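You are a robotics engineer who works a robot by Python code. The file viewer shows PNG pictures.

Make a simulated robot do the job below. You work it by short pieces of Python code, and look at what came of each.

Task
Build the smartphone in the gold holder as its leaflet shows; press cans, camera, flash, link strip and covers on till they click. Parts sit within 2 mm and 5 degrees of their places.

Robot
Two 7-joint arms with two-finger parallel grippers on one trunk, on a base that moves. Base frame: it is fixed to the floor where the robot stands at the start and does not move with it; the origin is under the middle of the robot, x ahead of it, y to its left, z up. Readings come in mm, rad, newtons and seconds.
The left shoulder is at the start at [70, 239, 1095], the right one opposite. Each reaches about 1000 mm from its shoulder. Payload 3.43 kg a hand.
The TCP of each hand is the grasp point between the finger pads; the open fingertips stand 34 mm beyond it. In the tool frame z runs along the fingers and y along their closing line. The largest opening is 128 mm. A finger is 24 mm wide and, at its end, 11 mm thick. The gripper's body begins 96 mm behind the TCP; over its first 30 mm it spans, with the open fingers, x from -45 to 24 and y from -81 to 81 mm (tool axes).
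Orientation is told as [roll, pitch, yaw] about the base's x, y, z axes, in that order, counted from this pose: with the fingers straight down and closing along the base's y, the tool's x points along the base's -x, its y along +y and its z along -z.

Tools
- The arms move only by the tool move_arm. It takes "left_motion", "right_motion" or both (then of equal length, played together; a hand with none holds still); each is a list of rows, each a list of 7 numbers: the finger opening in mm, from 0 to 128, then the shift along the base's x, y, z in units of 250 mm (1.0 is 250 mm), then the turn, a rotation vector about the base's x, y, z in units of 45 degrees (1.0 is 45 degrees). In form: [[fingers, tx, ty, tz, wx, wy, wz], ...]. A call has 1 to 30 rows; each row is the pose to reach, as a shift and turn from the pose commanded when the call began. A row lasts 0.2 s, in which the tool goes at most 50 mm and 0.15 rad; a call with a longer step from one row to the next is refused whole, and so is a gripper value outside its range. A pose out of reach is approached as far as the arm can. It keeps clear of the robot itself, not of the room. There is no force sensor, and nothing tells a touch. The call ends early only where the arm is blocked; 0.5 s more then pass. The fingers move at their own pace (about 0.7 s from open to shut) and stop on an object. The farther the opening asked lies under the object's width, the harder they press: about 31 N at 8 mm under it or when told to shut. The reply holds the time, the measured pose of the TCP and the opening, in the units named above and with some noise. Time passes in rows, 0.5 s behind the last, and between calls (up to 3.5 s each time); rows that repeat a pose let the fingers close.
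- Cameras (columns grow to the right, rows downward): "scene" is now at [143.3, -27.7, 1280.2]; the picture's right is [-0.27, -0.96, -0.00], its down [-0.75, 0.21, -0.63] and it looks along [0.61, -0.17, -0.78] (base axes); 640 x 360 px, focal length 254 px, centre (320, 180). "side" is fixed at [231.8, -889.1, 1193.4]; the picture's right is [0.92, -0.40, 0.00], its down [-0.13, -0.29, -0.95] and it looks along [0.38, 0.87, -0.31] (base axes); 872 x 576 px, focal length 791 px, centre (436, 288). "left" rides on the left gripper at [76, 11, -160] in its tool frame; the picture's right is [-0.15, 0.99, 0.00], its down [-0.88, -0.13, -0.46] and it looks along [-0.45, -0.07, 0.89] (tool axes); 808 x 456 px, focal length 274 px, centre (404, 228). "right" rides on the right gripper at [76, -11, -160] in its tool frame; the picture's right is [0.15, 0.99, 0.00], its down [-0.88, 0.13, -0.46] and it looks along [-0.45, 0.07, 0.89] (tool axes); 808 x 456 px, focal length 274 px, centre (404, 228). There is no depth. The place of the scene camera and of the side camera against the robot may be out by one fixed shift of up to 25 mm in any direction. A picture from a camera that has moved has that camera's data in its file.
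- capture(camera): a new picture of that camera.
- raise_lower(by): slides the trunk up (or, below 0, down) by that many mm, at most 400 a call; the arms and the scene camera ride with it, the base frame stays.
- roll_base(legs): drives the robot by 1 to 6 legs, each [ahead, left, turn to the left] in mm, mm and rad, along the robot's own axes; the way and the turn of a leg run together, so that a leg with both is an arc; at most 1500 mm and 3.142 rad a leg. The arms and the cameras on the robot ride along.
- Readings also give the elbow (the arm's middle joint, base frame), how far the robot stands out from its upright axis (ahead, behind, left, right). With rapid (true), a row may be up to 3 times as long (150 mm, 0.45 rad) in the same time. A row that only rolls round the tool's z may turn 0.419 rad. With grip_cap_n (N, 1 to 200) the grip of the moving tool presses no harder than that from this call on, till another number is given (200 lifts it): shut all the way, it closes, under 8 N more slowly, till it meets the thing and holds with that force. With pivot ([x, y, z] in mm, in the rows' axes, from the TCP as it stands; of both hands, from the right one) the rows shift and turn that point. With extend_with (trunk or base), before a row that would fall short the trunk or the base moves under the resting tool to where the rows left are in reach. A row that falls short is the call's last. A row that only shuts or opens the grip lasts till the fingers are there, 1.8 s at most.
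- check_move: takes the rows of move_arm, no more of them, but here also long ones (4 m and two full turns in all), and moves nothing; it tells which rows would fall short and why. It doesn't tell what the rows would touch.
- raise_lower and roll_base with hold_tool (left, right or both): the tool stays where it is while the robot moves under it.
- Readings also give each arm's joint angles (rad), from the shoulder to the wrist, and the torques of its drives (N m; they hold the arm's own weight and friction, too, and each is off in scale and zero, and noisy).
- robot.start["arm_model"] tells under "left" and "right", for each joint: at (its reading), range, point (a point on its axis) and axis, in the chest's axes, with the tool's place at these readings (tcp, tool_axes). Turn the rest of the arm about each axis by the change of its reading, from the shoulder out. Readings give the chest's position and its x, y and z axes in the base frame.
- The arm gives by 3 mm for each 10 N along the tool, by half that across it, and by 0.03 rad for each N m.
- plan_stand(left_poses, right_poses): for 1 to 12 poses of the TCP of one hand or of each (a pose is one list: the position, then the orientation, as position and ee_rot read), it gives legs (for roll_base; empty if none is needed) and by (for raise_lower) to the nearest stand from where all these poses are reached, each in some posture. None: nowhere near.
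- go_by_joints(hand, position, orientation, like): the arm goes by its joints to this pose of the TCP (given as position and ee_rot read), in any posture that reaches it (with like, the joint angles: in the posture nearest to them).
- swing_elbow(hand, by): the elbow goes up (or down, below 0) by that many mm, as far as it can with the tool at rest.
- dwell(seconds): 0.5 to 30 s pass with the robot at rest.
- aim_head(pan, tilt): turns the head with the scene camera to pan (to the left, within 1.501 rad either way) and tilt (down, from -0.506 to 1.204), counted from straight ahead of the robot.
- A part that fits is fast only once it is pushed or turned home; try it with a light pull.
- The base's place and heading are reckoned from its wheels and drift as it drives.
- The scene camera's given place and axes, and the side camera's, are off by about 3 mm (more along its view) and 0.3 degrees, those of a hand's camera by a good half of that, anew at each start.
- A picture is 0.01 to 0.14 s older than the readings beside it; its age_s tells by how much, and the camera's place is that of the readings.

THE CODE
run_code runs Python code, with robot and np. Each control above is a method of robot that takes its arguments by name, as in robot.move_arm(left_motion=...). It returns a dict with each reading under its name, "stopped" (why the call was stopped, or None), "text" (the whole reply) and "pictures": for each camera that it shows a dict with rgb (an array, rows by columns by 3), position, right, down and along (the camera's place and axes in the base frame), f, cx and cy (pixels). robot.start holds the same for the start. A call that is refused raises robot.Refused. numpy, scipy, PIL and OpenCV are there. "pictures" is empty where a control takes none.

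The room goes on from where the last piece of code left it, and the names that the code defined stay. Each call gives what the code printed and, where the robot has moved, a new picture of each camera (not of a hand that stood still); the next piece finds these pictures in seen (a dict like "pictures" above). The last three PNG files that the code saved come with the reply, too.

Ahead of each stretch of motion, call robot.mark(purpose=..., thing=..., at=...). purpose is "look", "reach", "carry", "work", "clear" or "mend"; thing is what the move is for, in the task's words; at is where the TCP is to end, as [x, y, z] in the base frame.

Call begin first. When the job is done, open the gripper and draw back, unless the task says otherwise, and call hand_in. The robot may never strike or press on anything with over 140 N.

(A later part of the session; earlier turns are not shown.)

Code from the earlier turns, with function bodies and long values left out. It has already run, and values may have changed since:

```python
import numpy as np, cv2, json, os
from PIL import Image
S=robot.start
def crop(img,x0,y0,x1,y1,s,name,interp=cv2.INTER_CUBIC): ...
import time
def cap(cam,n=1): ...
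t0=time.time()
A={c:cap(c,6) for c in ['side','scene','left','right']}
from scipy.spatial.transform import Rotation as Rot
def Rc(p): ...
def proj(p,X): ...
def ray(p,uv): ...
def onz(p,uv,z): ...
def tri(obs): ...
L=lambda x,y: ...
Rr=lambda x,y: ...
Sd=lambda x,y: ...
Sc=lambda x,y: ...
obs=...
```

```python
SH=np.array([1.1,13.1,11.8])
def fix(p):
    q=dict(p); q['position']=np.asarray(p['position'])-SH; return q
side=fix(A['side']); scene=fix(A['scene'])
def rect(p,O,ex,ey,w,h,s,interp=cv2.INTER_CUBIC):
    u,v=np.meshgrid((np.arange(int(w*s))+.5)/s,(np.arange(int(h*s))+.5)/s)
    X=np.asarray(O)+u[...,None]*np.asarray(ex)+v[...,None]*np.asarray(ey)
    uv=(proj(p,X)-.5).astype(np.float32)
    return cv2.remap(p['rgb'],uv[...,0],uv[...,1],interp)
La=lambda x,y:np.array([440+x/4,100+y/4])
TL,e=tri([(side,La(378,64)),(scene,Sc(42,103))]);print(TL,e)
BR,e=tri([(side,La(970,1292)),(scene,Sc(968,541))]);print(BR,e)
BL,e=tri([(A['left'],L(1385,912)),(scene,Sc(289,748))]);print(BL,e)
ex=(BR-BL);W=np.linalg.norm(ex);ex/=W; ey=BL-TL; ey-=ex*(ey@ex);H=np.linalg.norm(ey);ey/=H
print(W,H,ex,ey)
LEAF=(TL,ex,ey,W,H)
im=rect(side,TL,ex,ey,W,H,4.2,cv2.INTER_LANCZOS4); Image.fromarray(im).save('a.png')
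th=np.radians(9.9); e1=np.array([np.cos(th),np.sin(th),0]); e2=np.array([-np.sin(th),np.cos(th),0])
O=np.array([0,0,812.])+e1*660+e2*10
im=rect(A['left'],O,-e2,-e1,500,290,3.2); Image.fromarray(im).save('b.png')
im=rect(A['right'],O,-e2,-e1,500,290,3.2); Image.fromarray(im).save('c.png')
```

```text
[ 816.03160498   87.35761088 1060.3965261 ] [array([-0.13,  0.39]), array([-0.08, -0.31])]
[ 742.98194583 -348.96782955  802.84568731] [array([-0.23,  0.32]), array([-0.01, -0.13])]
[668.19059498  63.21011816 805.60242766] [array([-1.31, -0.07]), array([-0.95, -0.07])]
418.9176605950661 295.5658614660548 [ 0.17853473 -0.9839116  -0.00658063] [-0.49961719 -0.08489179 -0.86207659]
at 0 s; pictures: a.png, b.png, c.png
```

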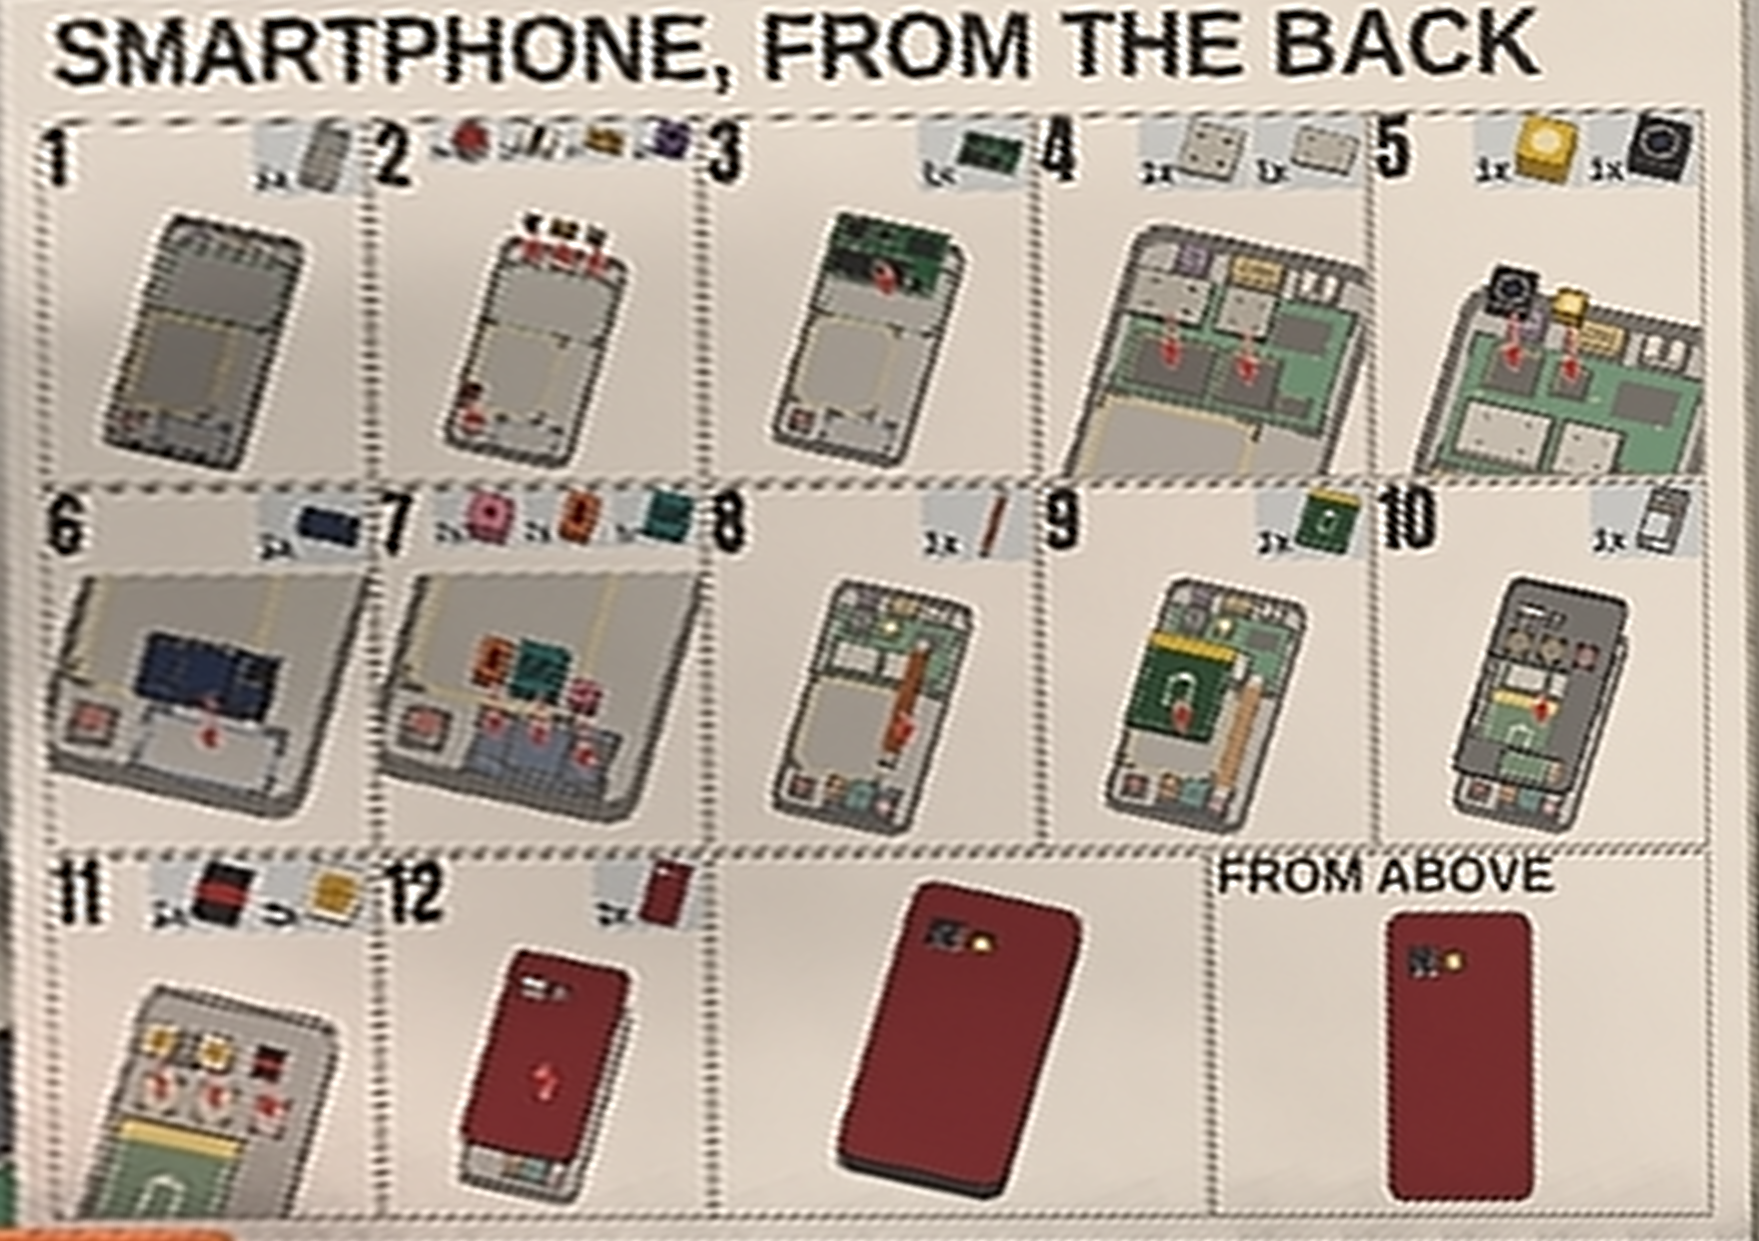

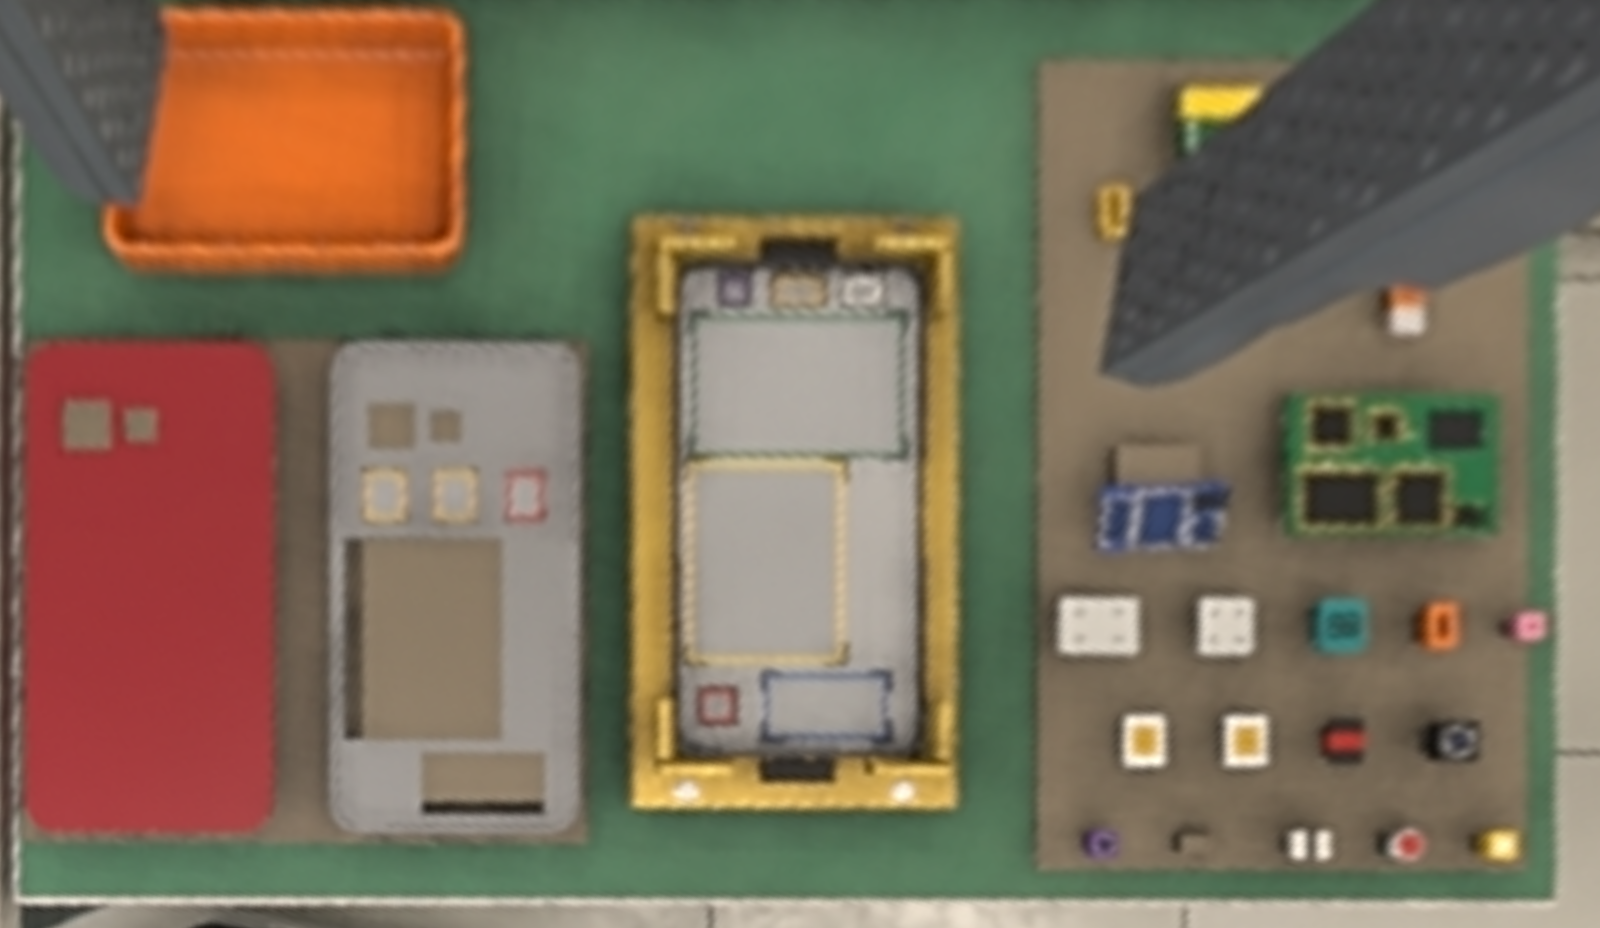

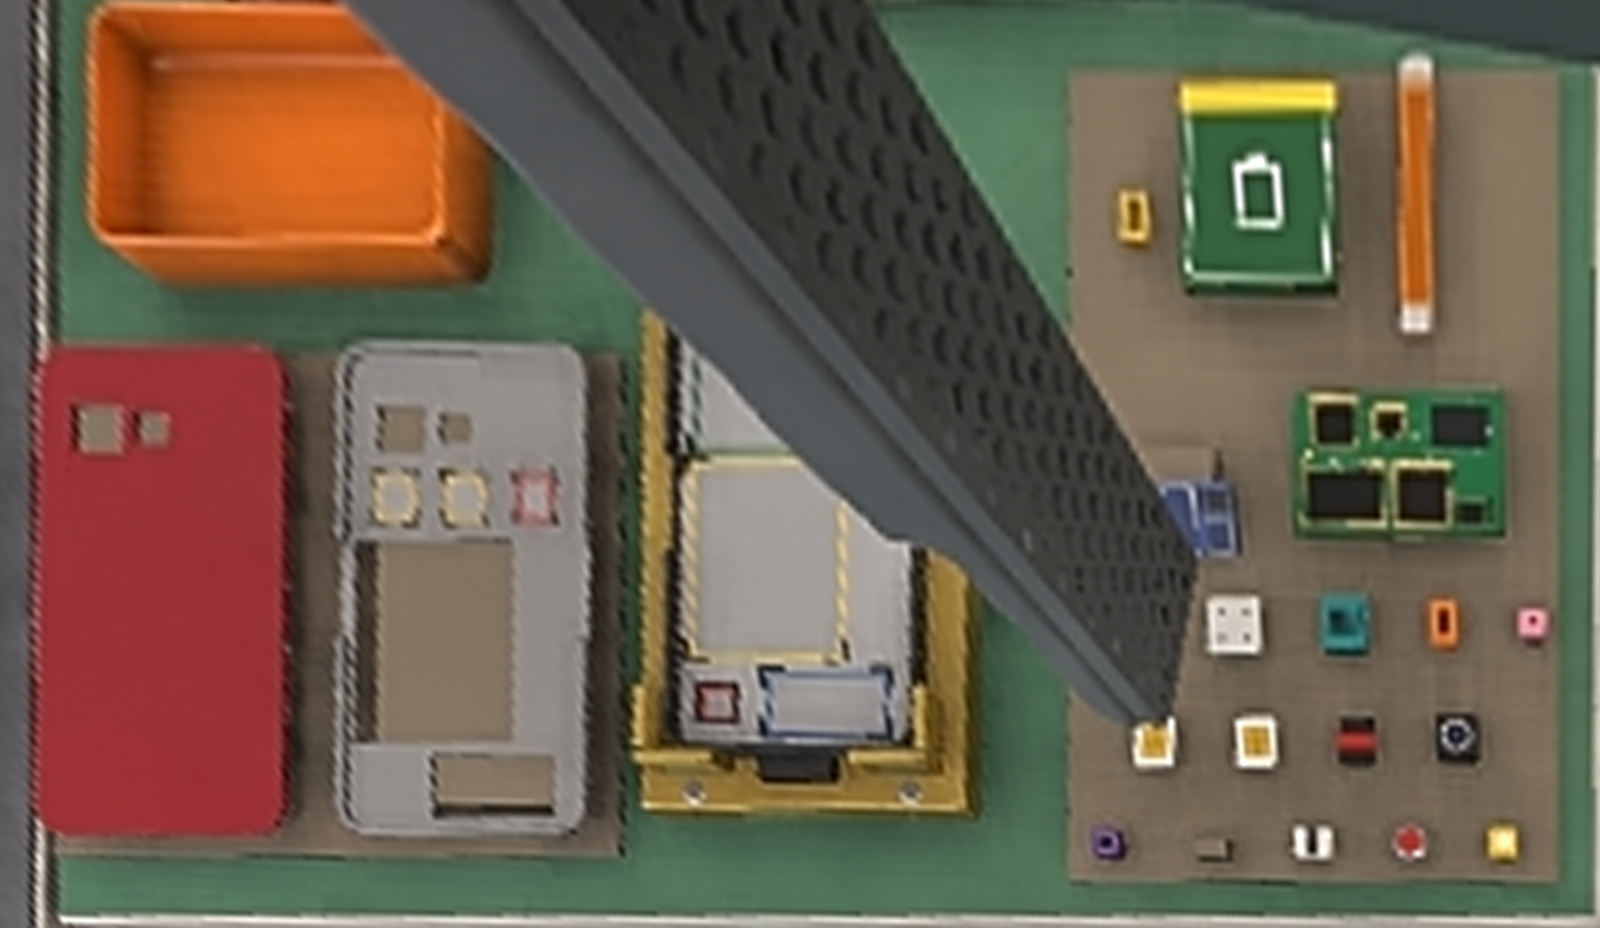

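```python
A['side']=cap('side',8); side=fix(A['side'])
crop(side['rgb'],320,100,510,270,7,'a.png',cv2.INTER_LANCZOS4)
crop(side['rgb'],315,330,515,430,8,'b.png',cv2.INTER_LANCZOS4)
crop(A['right']['rgb'],190,160,620,330,4,'c.png',cv2.INTER_LANCZOS4)
tcp=np.array(S['right_position'])
for sx in (-12,12):
  for sy in (-75,-64,64,75):
    X=tcp+[sx,sy,-34]; print(sx,sy,((proj(side,X)-[320,100])*7).round(0),((proj(A['right'],X)-[190,160])*4).round(0))
```

```text
-12 -75 [ 824. 1010.] [453.  49.]
-12 -64 [770. 978.] [515.  58.]
-12 64 [271. 681.] [1204.  155.]
-12 75 [238. 661.] [1260.  163.]
12 -75 [1095.  979.] [455. 172.]
12 -64 [1036.  948.] [514. 180.]
12 64 [494. 662.] [1169.  268.]
12 75 [457. 643.] [1222.  275.]
at 0 s; pictures: a.png, b.png, c.png
```

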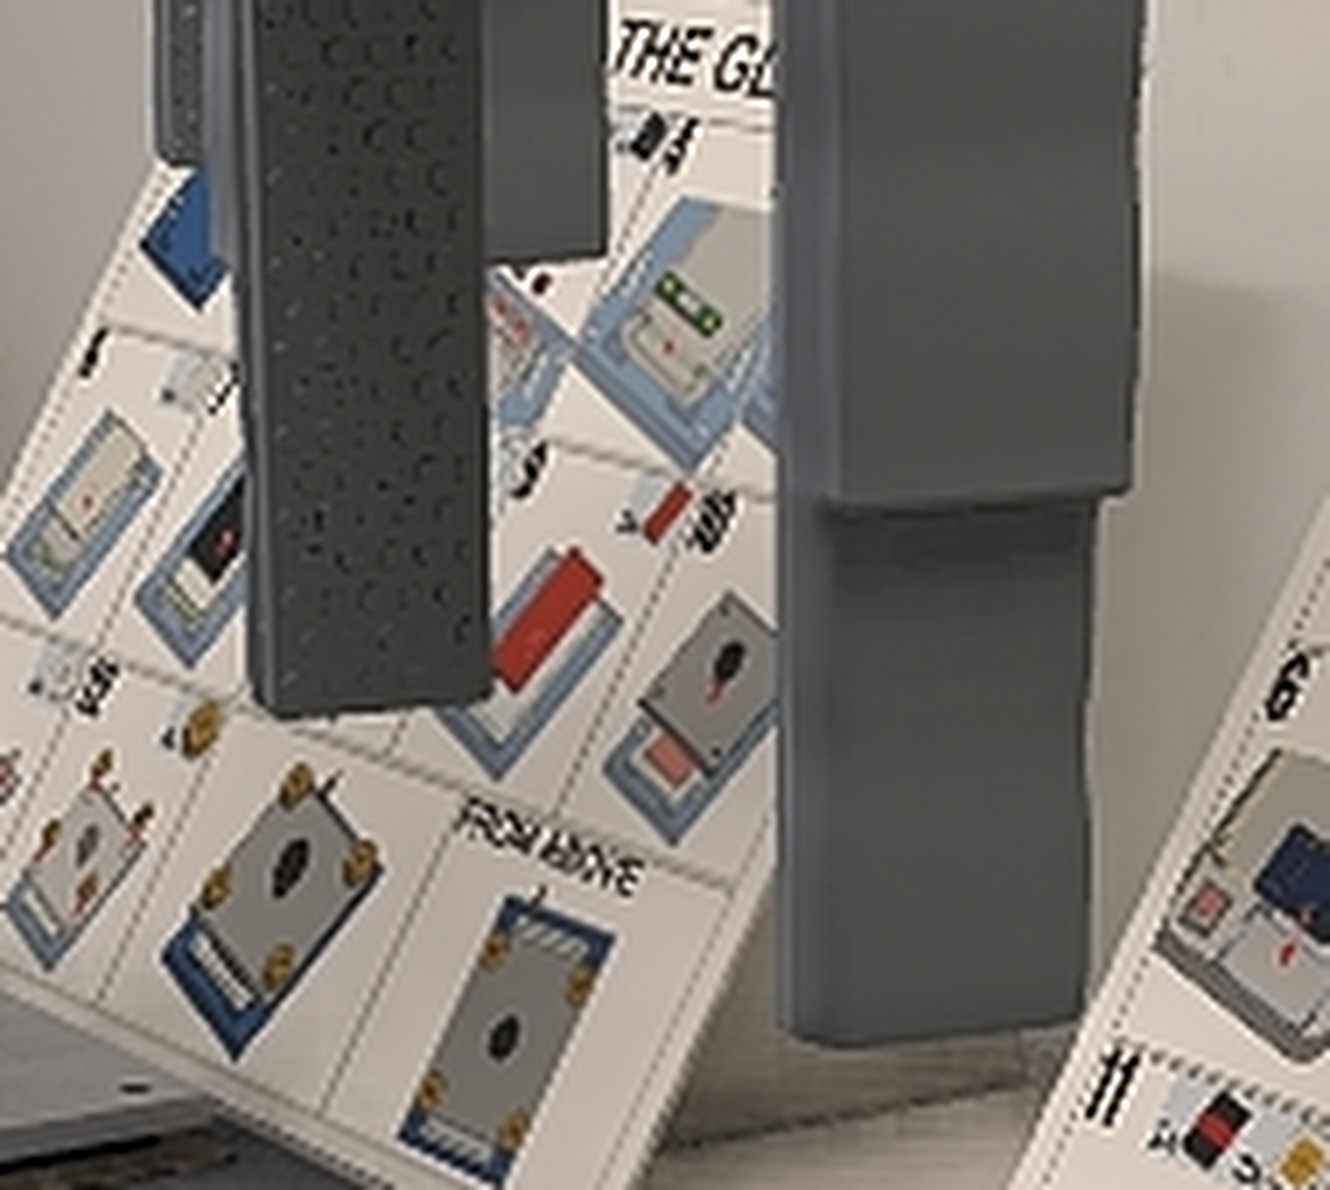

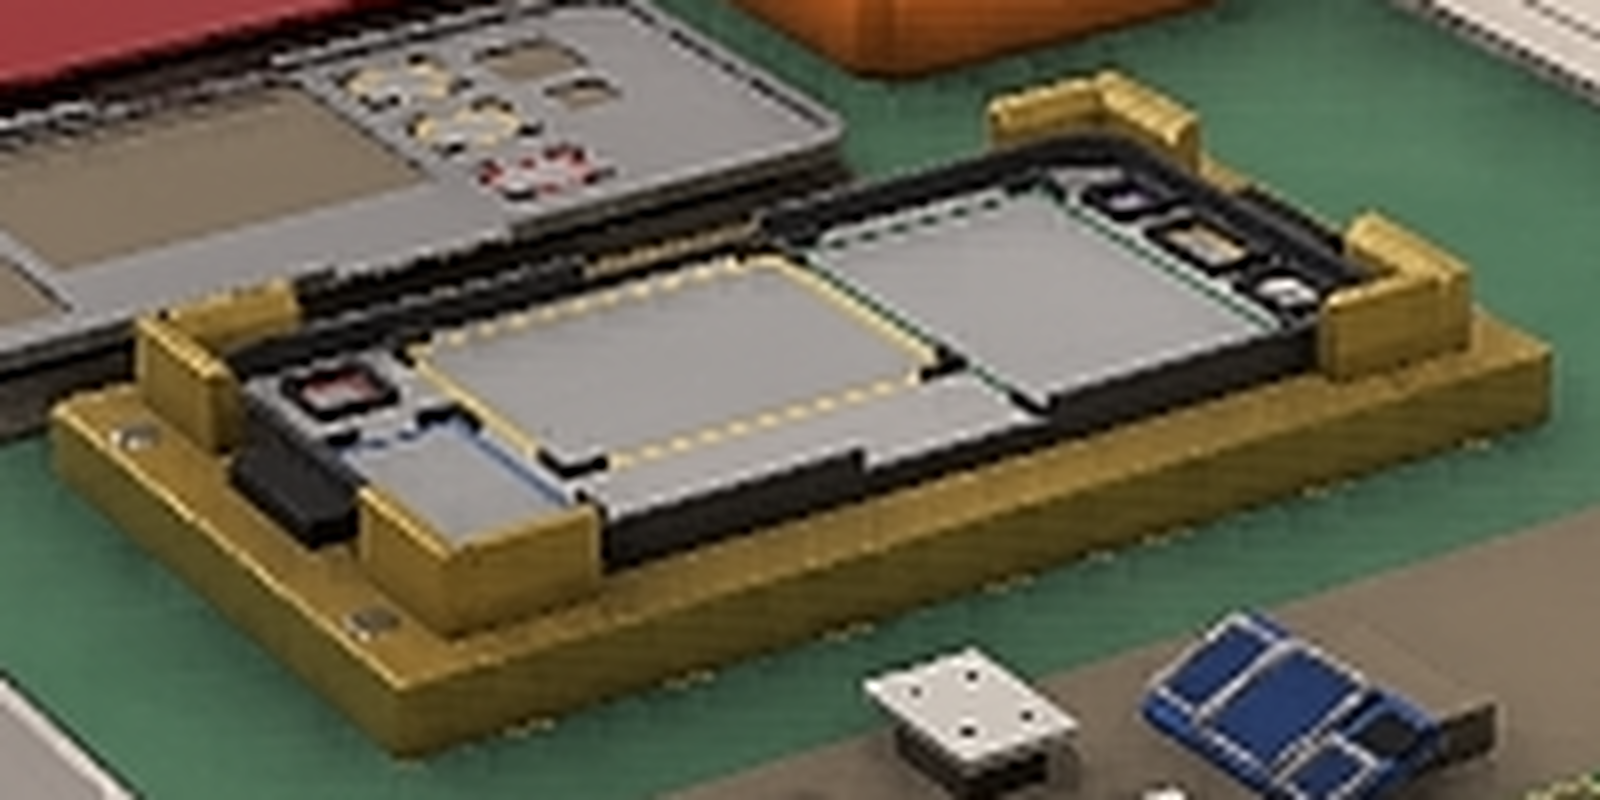

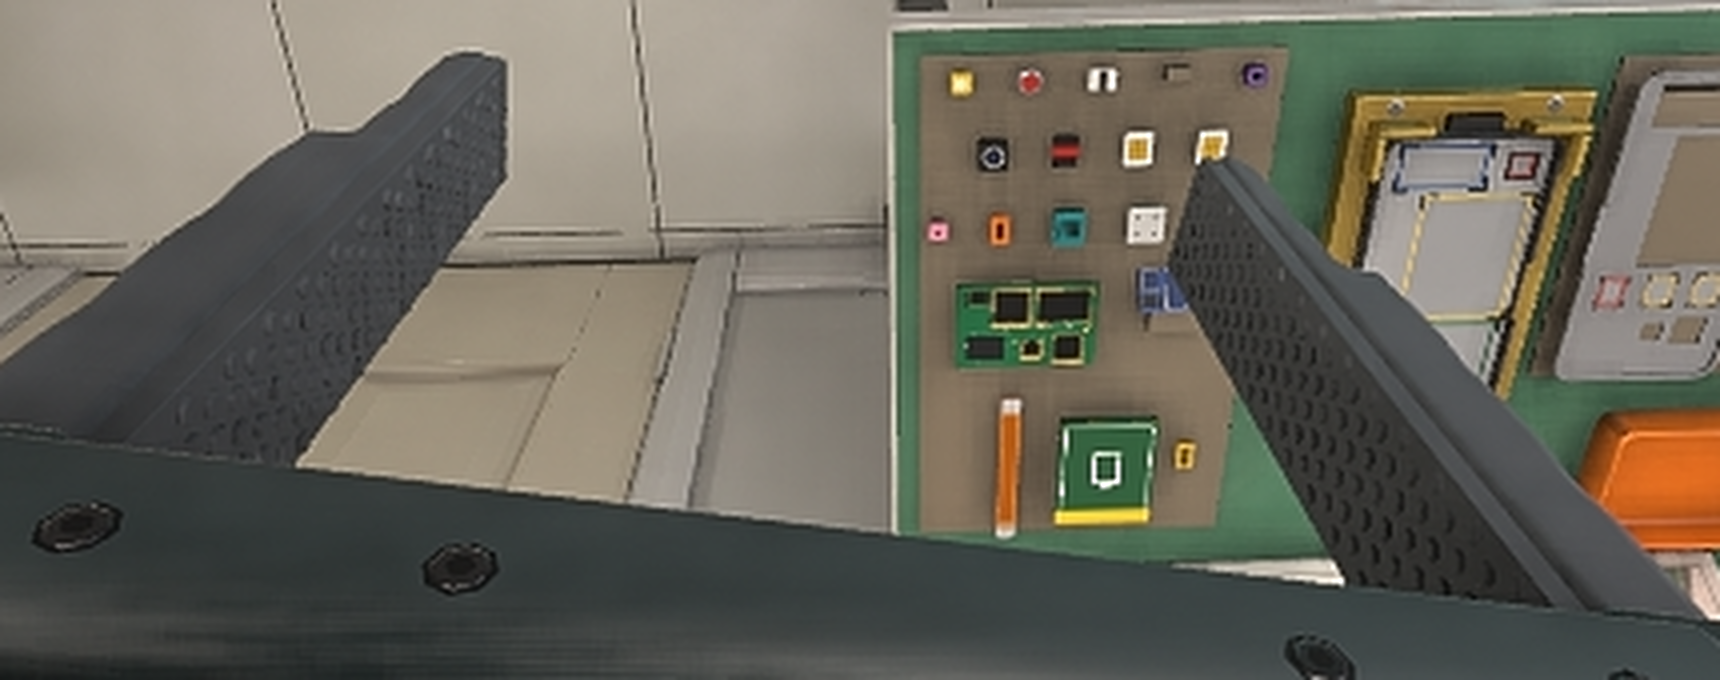

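```python
TH=np.radians(9.9)
R0=np.diag([-1.,1,-1])
def Rz(a): return Rot.from_euler('z',a).as_matrix()
RT=Rz(TH)
def B(u,v=None,z=None):
    p=np.array([u,v,z],float) if v is not None else np.asarray(u,float)
    return p@RT.T
def T(X): return np.asarray(X,float)@RT
def Rrpy(r): return Rot.from_euler('xyz',r).as_matrix()@R0
def rpy(R): return Rot.from_matrix(R@R0.T).as_euler('xyz')
def Rtool(yaw=0,pitch=0,roll=0):   # degrees; pitch/roll about the yawed axes; yaw from table heading
    return RT@Rot.from_euler('xyz',np.radians([roll,pitch,yaw])).as_matrix()@R0
CMD={h:dict(p=np.array(S[h+'_position'],float),R=Rrpy(S[h+'_ee_rot']),g=128.) for h in ('left','right')}
from scipy.interpolate import PchipInterpolator
def plan(h,way,vmax=42,wmax=0.13,n=None,hold=0,nmin=2):
    """way: list of (pos_base,R or None,gap or None); smooth path through them, eased at both ends"""
    c=CMD[h]; P=[c['p']];Wv=[np.zeros(3)];G=[c['g']]
    for p,R,g in way:
        P.append(np.asarray(p,float)); Wv.append(Wv[-1] if R is None else Rot.from_matrix(R@c['R'].T).as_rotvec()); G.append(G[-1] if g is None else g)
    Y=np.c_[G,np.array(P)-c['p'],Wv]
    d=np.maximum(np.maximum(np.linalg.norm(np.diff(Y[:,1:4],axis=0),axis=1)/vmax,np.linalg.norm(np.diff(Y[:,4:],axis=0),axis=1)/wmax),1e-3)
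    d=np.where(d<1,np.sqrt(d),d) if len(d)>1 else d
    s=np.r_[0,np.cumsum(d)]; f=PchipInterpolator(s,Y)
    N=n or max(nmin,int(np.ceil(s[-1]*1.25))+1)
    while True:
        t=np.arange(1,N+1)/N; a=.25
        e=np.where(t<a,t*t/(2*a),np.where(t>1-a,1-a-(1-t)**2/(2*a),t-a/2))/(1-a)
        Z=f(e*s[-1]); Z[-1]=Y[-1]; D=np.diff(np.r_[Y[:1],Z],axis=0)
        if np.linalg.norm(D[:,1:4],axis=1).max()<49 and np.linalg.norm(D[:,4:],axis=1).max()<0.147: break
        N+=1
    Z=np.r_[Z,np.repeat(Z[-1:],hold,0)]
    return Z
def rows(Z): return np.c_[np.clip(Z[:,0],0,128),Z[:,1:4]/250,Z[:,4:]/(np.pi/4)].tolist()
LOG=[]
def commit(h,Z):
    c=CMD[h]; c['p']=c['p']+Z[-1,1:4]; c['R']=Rot.from_rotvec(Z[-1,4:]).as_matrix()@c['R']; c['g']=Z[-1,0]
def report(r,h='right'):
    c=CMD[h]; p=np.array(r[h+'_position']); R=Rrpy(r[h+'_ee_rot'])
    print('t',r['t'],'stop',r['stopped'],'| T',T(p).round(2),'err',T(p-c['p']).round(2),'rot err',np.degrees(T(Rot.from_matrix(R@c['R'].T).as_rotvec())).round(2),'gap',r[h+'_finger_gap'],'base',r['robot x, y, heading'],'chest',r['chest position'])
def run(Z,h='right',**kw):
    global last
    assert len(Z)<=30,len(Z)
    r=robot.move_arm(**{h+'_motion':rows(Z)},**kw); commit(h,Z); last=r
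    LOG.append(dict(r=r,cmd={k:np.copy(v) for k,v in CMD[h].items()})); report(r,h)
    if r['stopped']: print(r['text'])
    return r
Zr=plan('right',[(B(470,-330,990),Rtool(-3),None),(B(528,-240,882),Rtool(0),None)])
Zl=plan('left',[([400,240,1100],None,None)],n=len(Zr))
print(len(Zr),len(Zl))
print(robot.check_move(right_motion=rows(Zr),left_motion=rows(Zl))['text'])
for nm,pos,R in [('motor',B(396,-430,843),Rtool(-90)),('motorplace',B(440,-214,848),Rtool(-90)),('ear',B(595,-342,836),Rtool(-90)),('cover',B(475,-40,840),Rtool(0)),('strip',B(600,-430,840),Rtool(0)),('m+90',B(440,-214,848),Rtool(90))]:
    Z=plan('right',[(pos,R,None)]); Zl2=plan('left',[([400,240,1100],None,None)],n=len(Z))
    print(nm,robot.check_move(right_motion=rows(Z),left_motion=rows(Zl2))['text'])
```

```text
13 13
every row is in reach
motor every row is in reach
motorplace every row is in reach
ear every row is in reach
cover every row is in reach
strip every row is in reach
m+90 right hand would fall short: row 13, 14, 15, 16, 17, 18 (row 13: joint 6, 7 at its end (1 is at the shoulder); short by 8.0 mm and 0.035 rad; the last pose is in reach with the trunk moved by 50.0 mm; with extend_with the robot looks for a place from which the rows are in reach)
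at 0 s; pictures: scene, side
```

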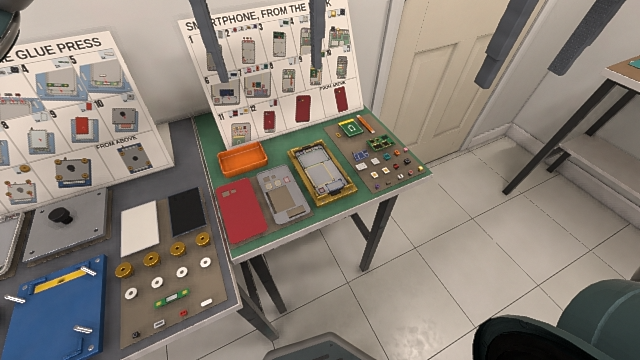

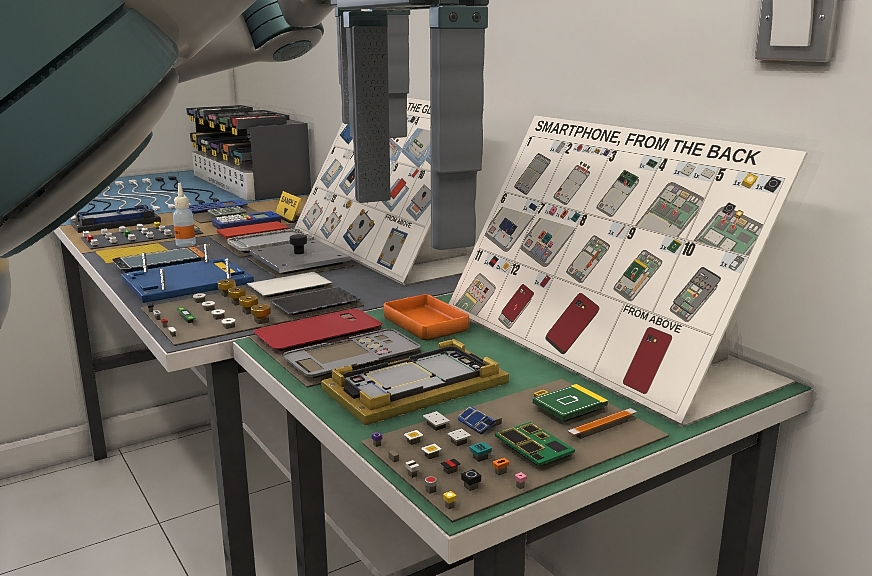

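```python
Zr=plan('right',[(B(465,-340,985),Rtool(-3),None),(B(533,-240,874),Rtool(0),None)])
Zl=plan('left',[([400,240,1100],None,None)],n=len(Zr))
robot.mark(purpose='look',thing='phone frame in the gold holder',at=B(533,-240,874).round(1).tolist())
r=robot.move_arm(right_motion=rows(Zr),left_motion=rows(Zl)); commit('right',Zr); commit('left',Zl); last=r
print(r['text']); report(r); report(r,'left')
V={}
V['ph0']=cap('right',8); V['ph0']['rd']=r
print([p['position'] for p in V['ph0']['ps']], r['pictures']['right']['position'])
def top(p,uc,vc,z,hu,hv,s,interp=cv2.INTER_CUBIC):
    return rect(p,B(uc+hu,vc+hv,z),-e2,-e1,2*hv,2*hu,s,interp)
Image.fromarray(top(V['ph0'],500,-240,812,100,60,8,cv2.INTER_LANCZOS4)).save('a.png')
```

```text
t: 4.2
left_position: [399.3, 239.9, 1101.3]
left_ee_rot: [0.002, 0.002, 0.001]
left_finger_gap: 127.9
left_joint angles: [2.059, 0.897, -1.372, 2.222, 2.182, -1.822, 1.435]
left_joint torques: [21.74, -5.71, 11.69, -4.79, -0.01, 0.1, -0.19]
left_elbow: [325.3, 556.8, 1236.6]
right_position: [565.0, -145.0, 875.2]
right_ee_rot: [0.001, 0.002, 0.173]
right_finger_gap: 127.8
right_joint angles: [1.721, 0.607, -1.728, 1.911, -1.478, 1.464, -2.026]
right_joint torques: [24.63, -0.43, 9.22, -1.27, 0.06, -0.15, -0.01]
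right_elbow: [435.8, -457.9, 1147.0]
left joints allow a turn about the tool's z of: [4.538, -1.745]
right joints allow a turn about the tool's z of: [5.061, -0.873]
trunk travel left (down, up): [-575.0, 365.0]
robot x, y, heading: [0.6, 1.5, -0.003]
stands out: [613.0, 299.0, 630.0, 529.0]
chest position: [3.1, -0.3, 1094.1]
chest axes: [[1.0, 0.0, -0.0038], [0.0, 1.0, -0.0004], [0.0038, 0.0004, 1.0]]
head pan, tilt: [-0.276, 0.885]
t 4.2 stop None | T [ 531.66 -239.98  875.2 ] err [-1.34  0.02  1.2 ] rot err [0.06 0.11 0.01] gap 127.8 base [0.6, 1.5, -0.003] chest [3.1, -0.3, 1094.1]
t 4.2 stop None | T [ 434.6   167.68 1101.3 ] err [-0.71  0.02  1.3 ] rot err [ 0.01  0.06 -0.  ] gap 127.9 base [0.6, 1.5, -0.003] chest [3.1, -0.3, 1094.1]
Traceback (most recent call last):
  File "code8", line 9, in <module>
    print([p['position'] for p in V['ph0']['ps']], r['pictures']['right']['position'])
                                                   ~~~~~~~~~~~~~^^^^^^^^^
KeyError: 'right'
at 4 s; pictures: scene, right, left, side
```

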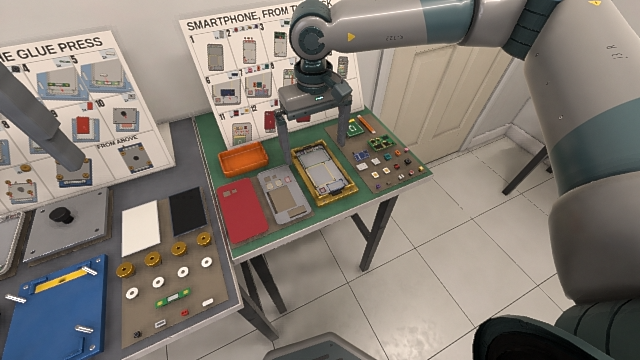

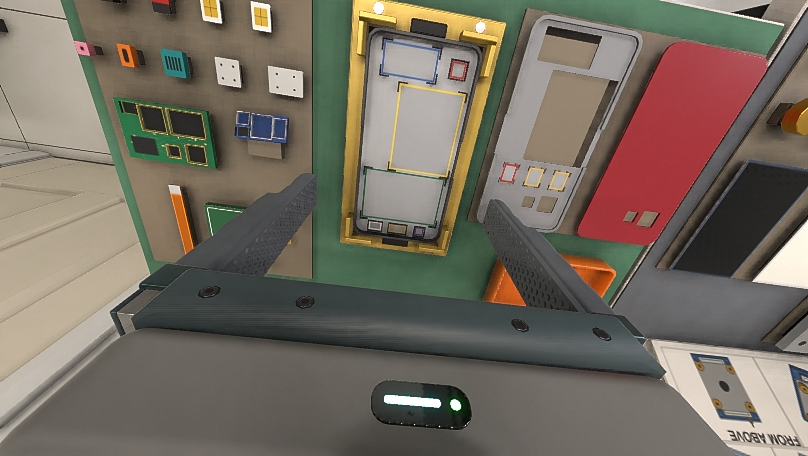

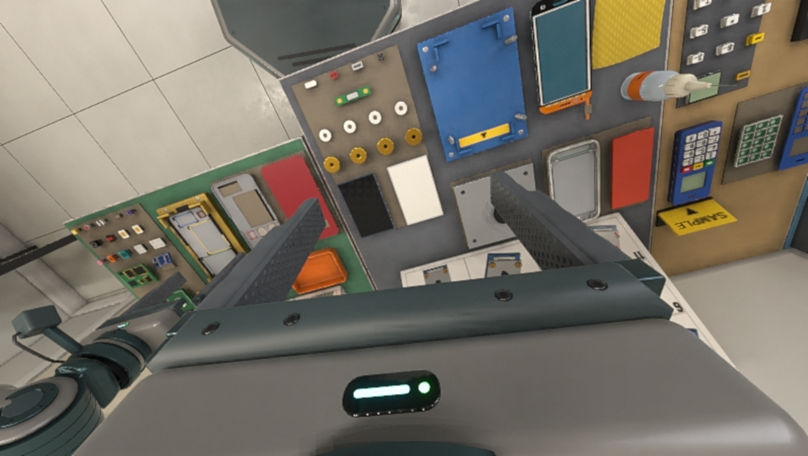

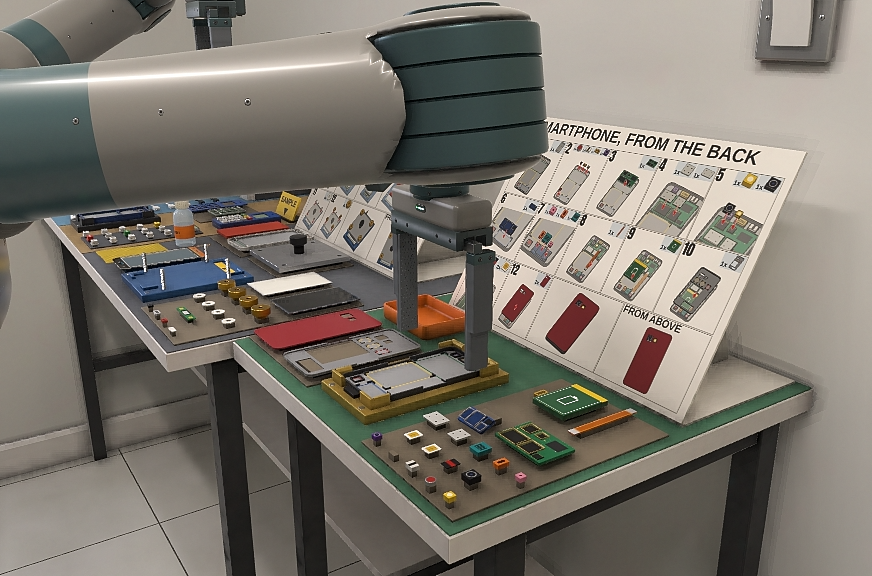

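```python
print([p['position'] for p in V['ph0']['ps']][:3], seen['right']['position'], r.keys())
def top(p,uc,vc,z,hu,hv,s,interp=cv2.INTER_CUBIC):
    return rect(p,B(uc+hu,vc+hv,z),-e2,-e1,2*hv,2*hu,s,interp)
def grid(im,uc,vc,hu,hv,s,step=10):
    im=im.copy()
    for u in np.arange(np.ceil((uc-hu)/step)*step,uc+hu,step):
        y=int(round((uc+hu-u)*s)); cv2.line(im,(0,y),(10,y),(0,255,255),1); cv2.putText(im,'%g'%u,(12,y+4),0,.4,(0,255,255),1)
    for v in np.arange(np.ceil((vc-hv)/step)*step,vc+hv,step):
        x=int(round((vc+hv-v)*s)); cv2.line(im,(x,0),(x,10),(0,255,255),1); cv2.putText(im,'%g'%v,(x-18,22),0,.4,(0,255,255),1)
    return im
def topg(p,uc,vc,z,hu,hv,s,step=10): return grid(top(p,uc,vc,z,hu,hv,s,cv2.INTER_LANCZOS4),uc,vc,hu,hv,s,step)
def save(im,n): Image.fromarray(im).save(n)
save(topg(V['ph0'],560,-240,812,40,55,14),'a.png')
save(topg(V['ph0'],445,-240,812,40,55,14),'b.png')
crop(V['ph0']['rgb'],60,0,320,260,6,'c.png',cv2.INTER_LANCZOS4);
```

```text
[array([ 492.8, -169.3, 1035.1]), array([ 492.8, -169.3, 1035.1]), array([ 492.8, -169.3, 1035.1])] [ 492.8 -169.3 1035.1] dict_keys(['stopped', 'text', 't', 'left_position', 'left_ee_rot', 'left_finger_gap', 'left_joint angles', 'left_joint torques', 'left_elbow', 'right_position', 'right_ee_rot', 'right_finger_gap', 'right_joint angles', 'right_joint torques', 'right_elbow', "left joints allow a turn about the tool's z of", "right joints allow a turn about the tool's z of", 'trunk travel left (down, up)', 'robot x, y, heading', 'stands out', 'chest position', 'chest axes', 'head pan, tilt', 'pictures'])
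at 4 s; pictures: a.png, b.png, c.png
```

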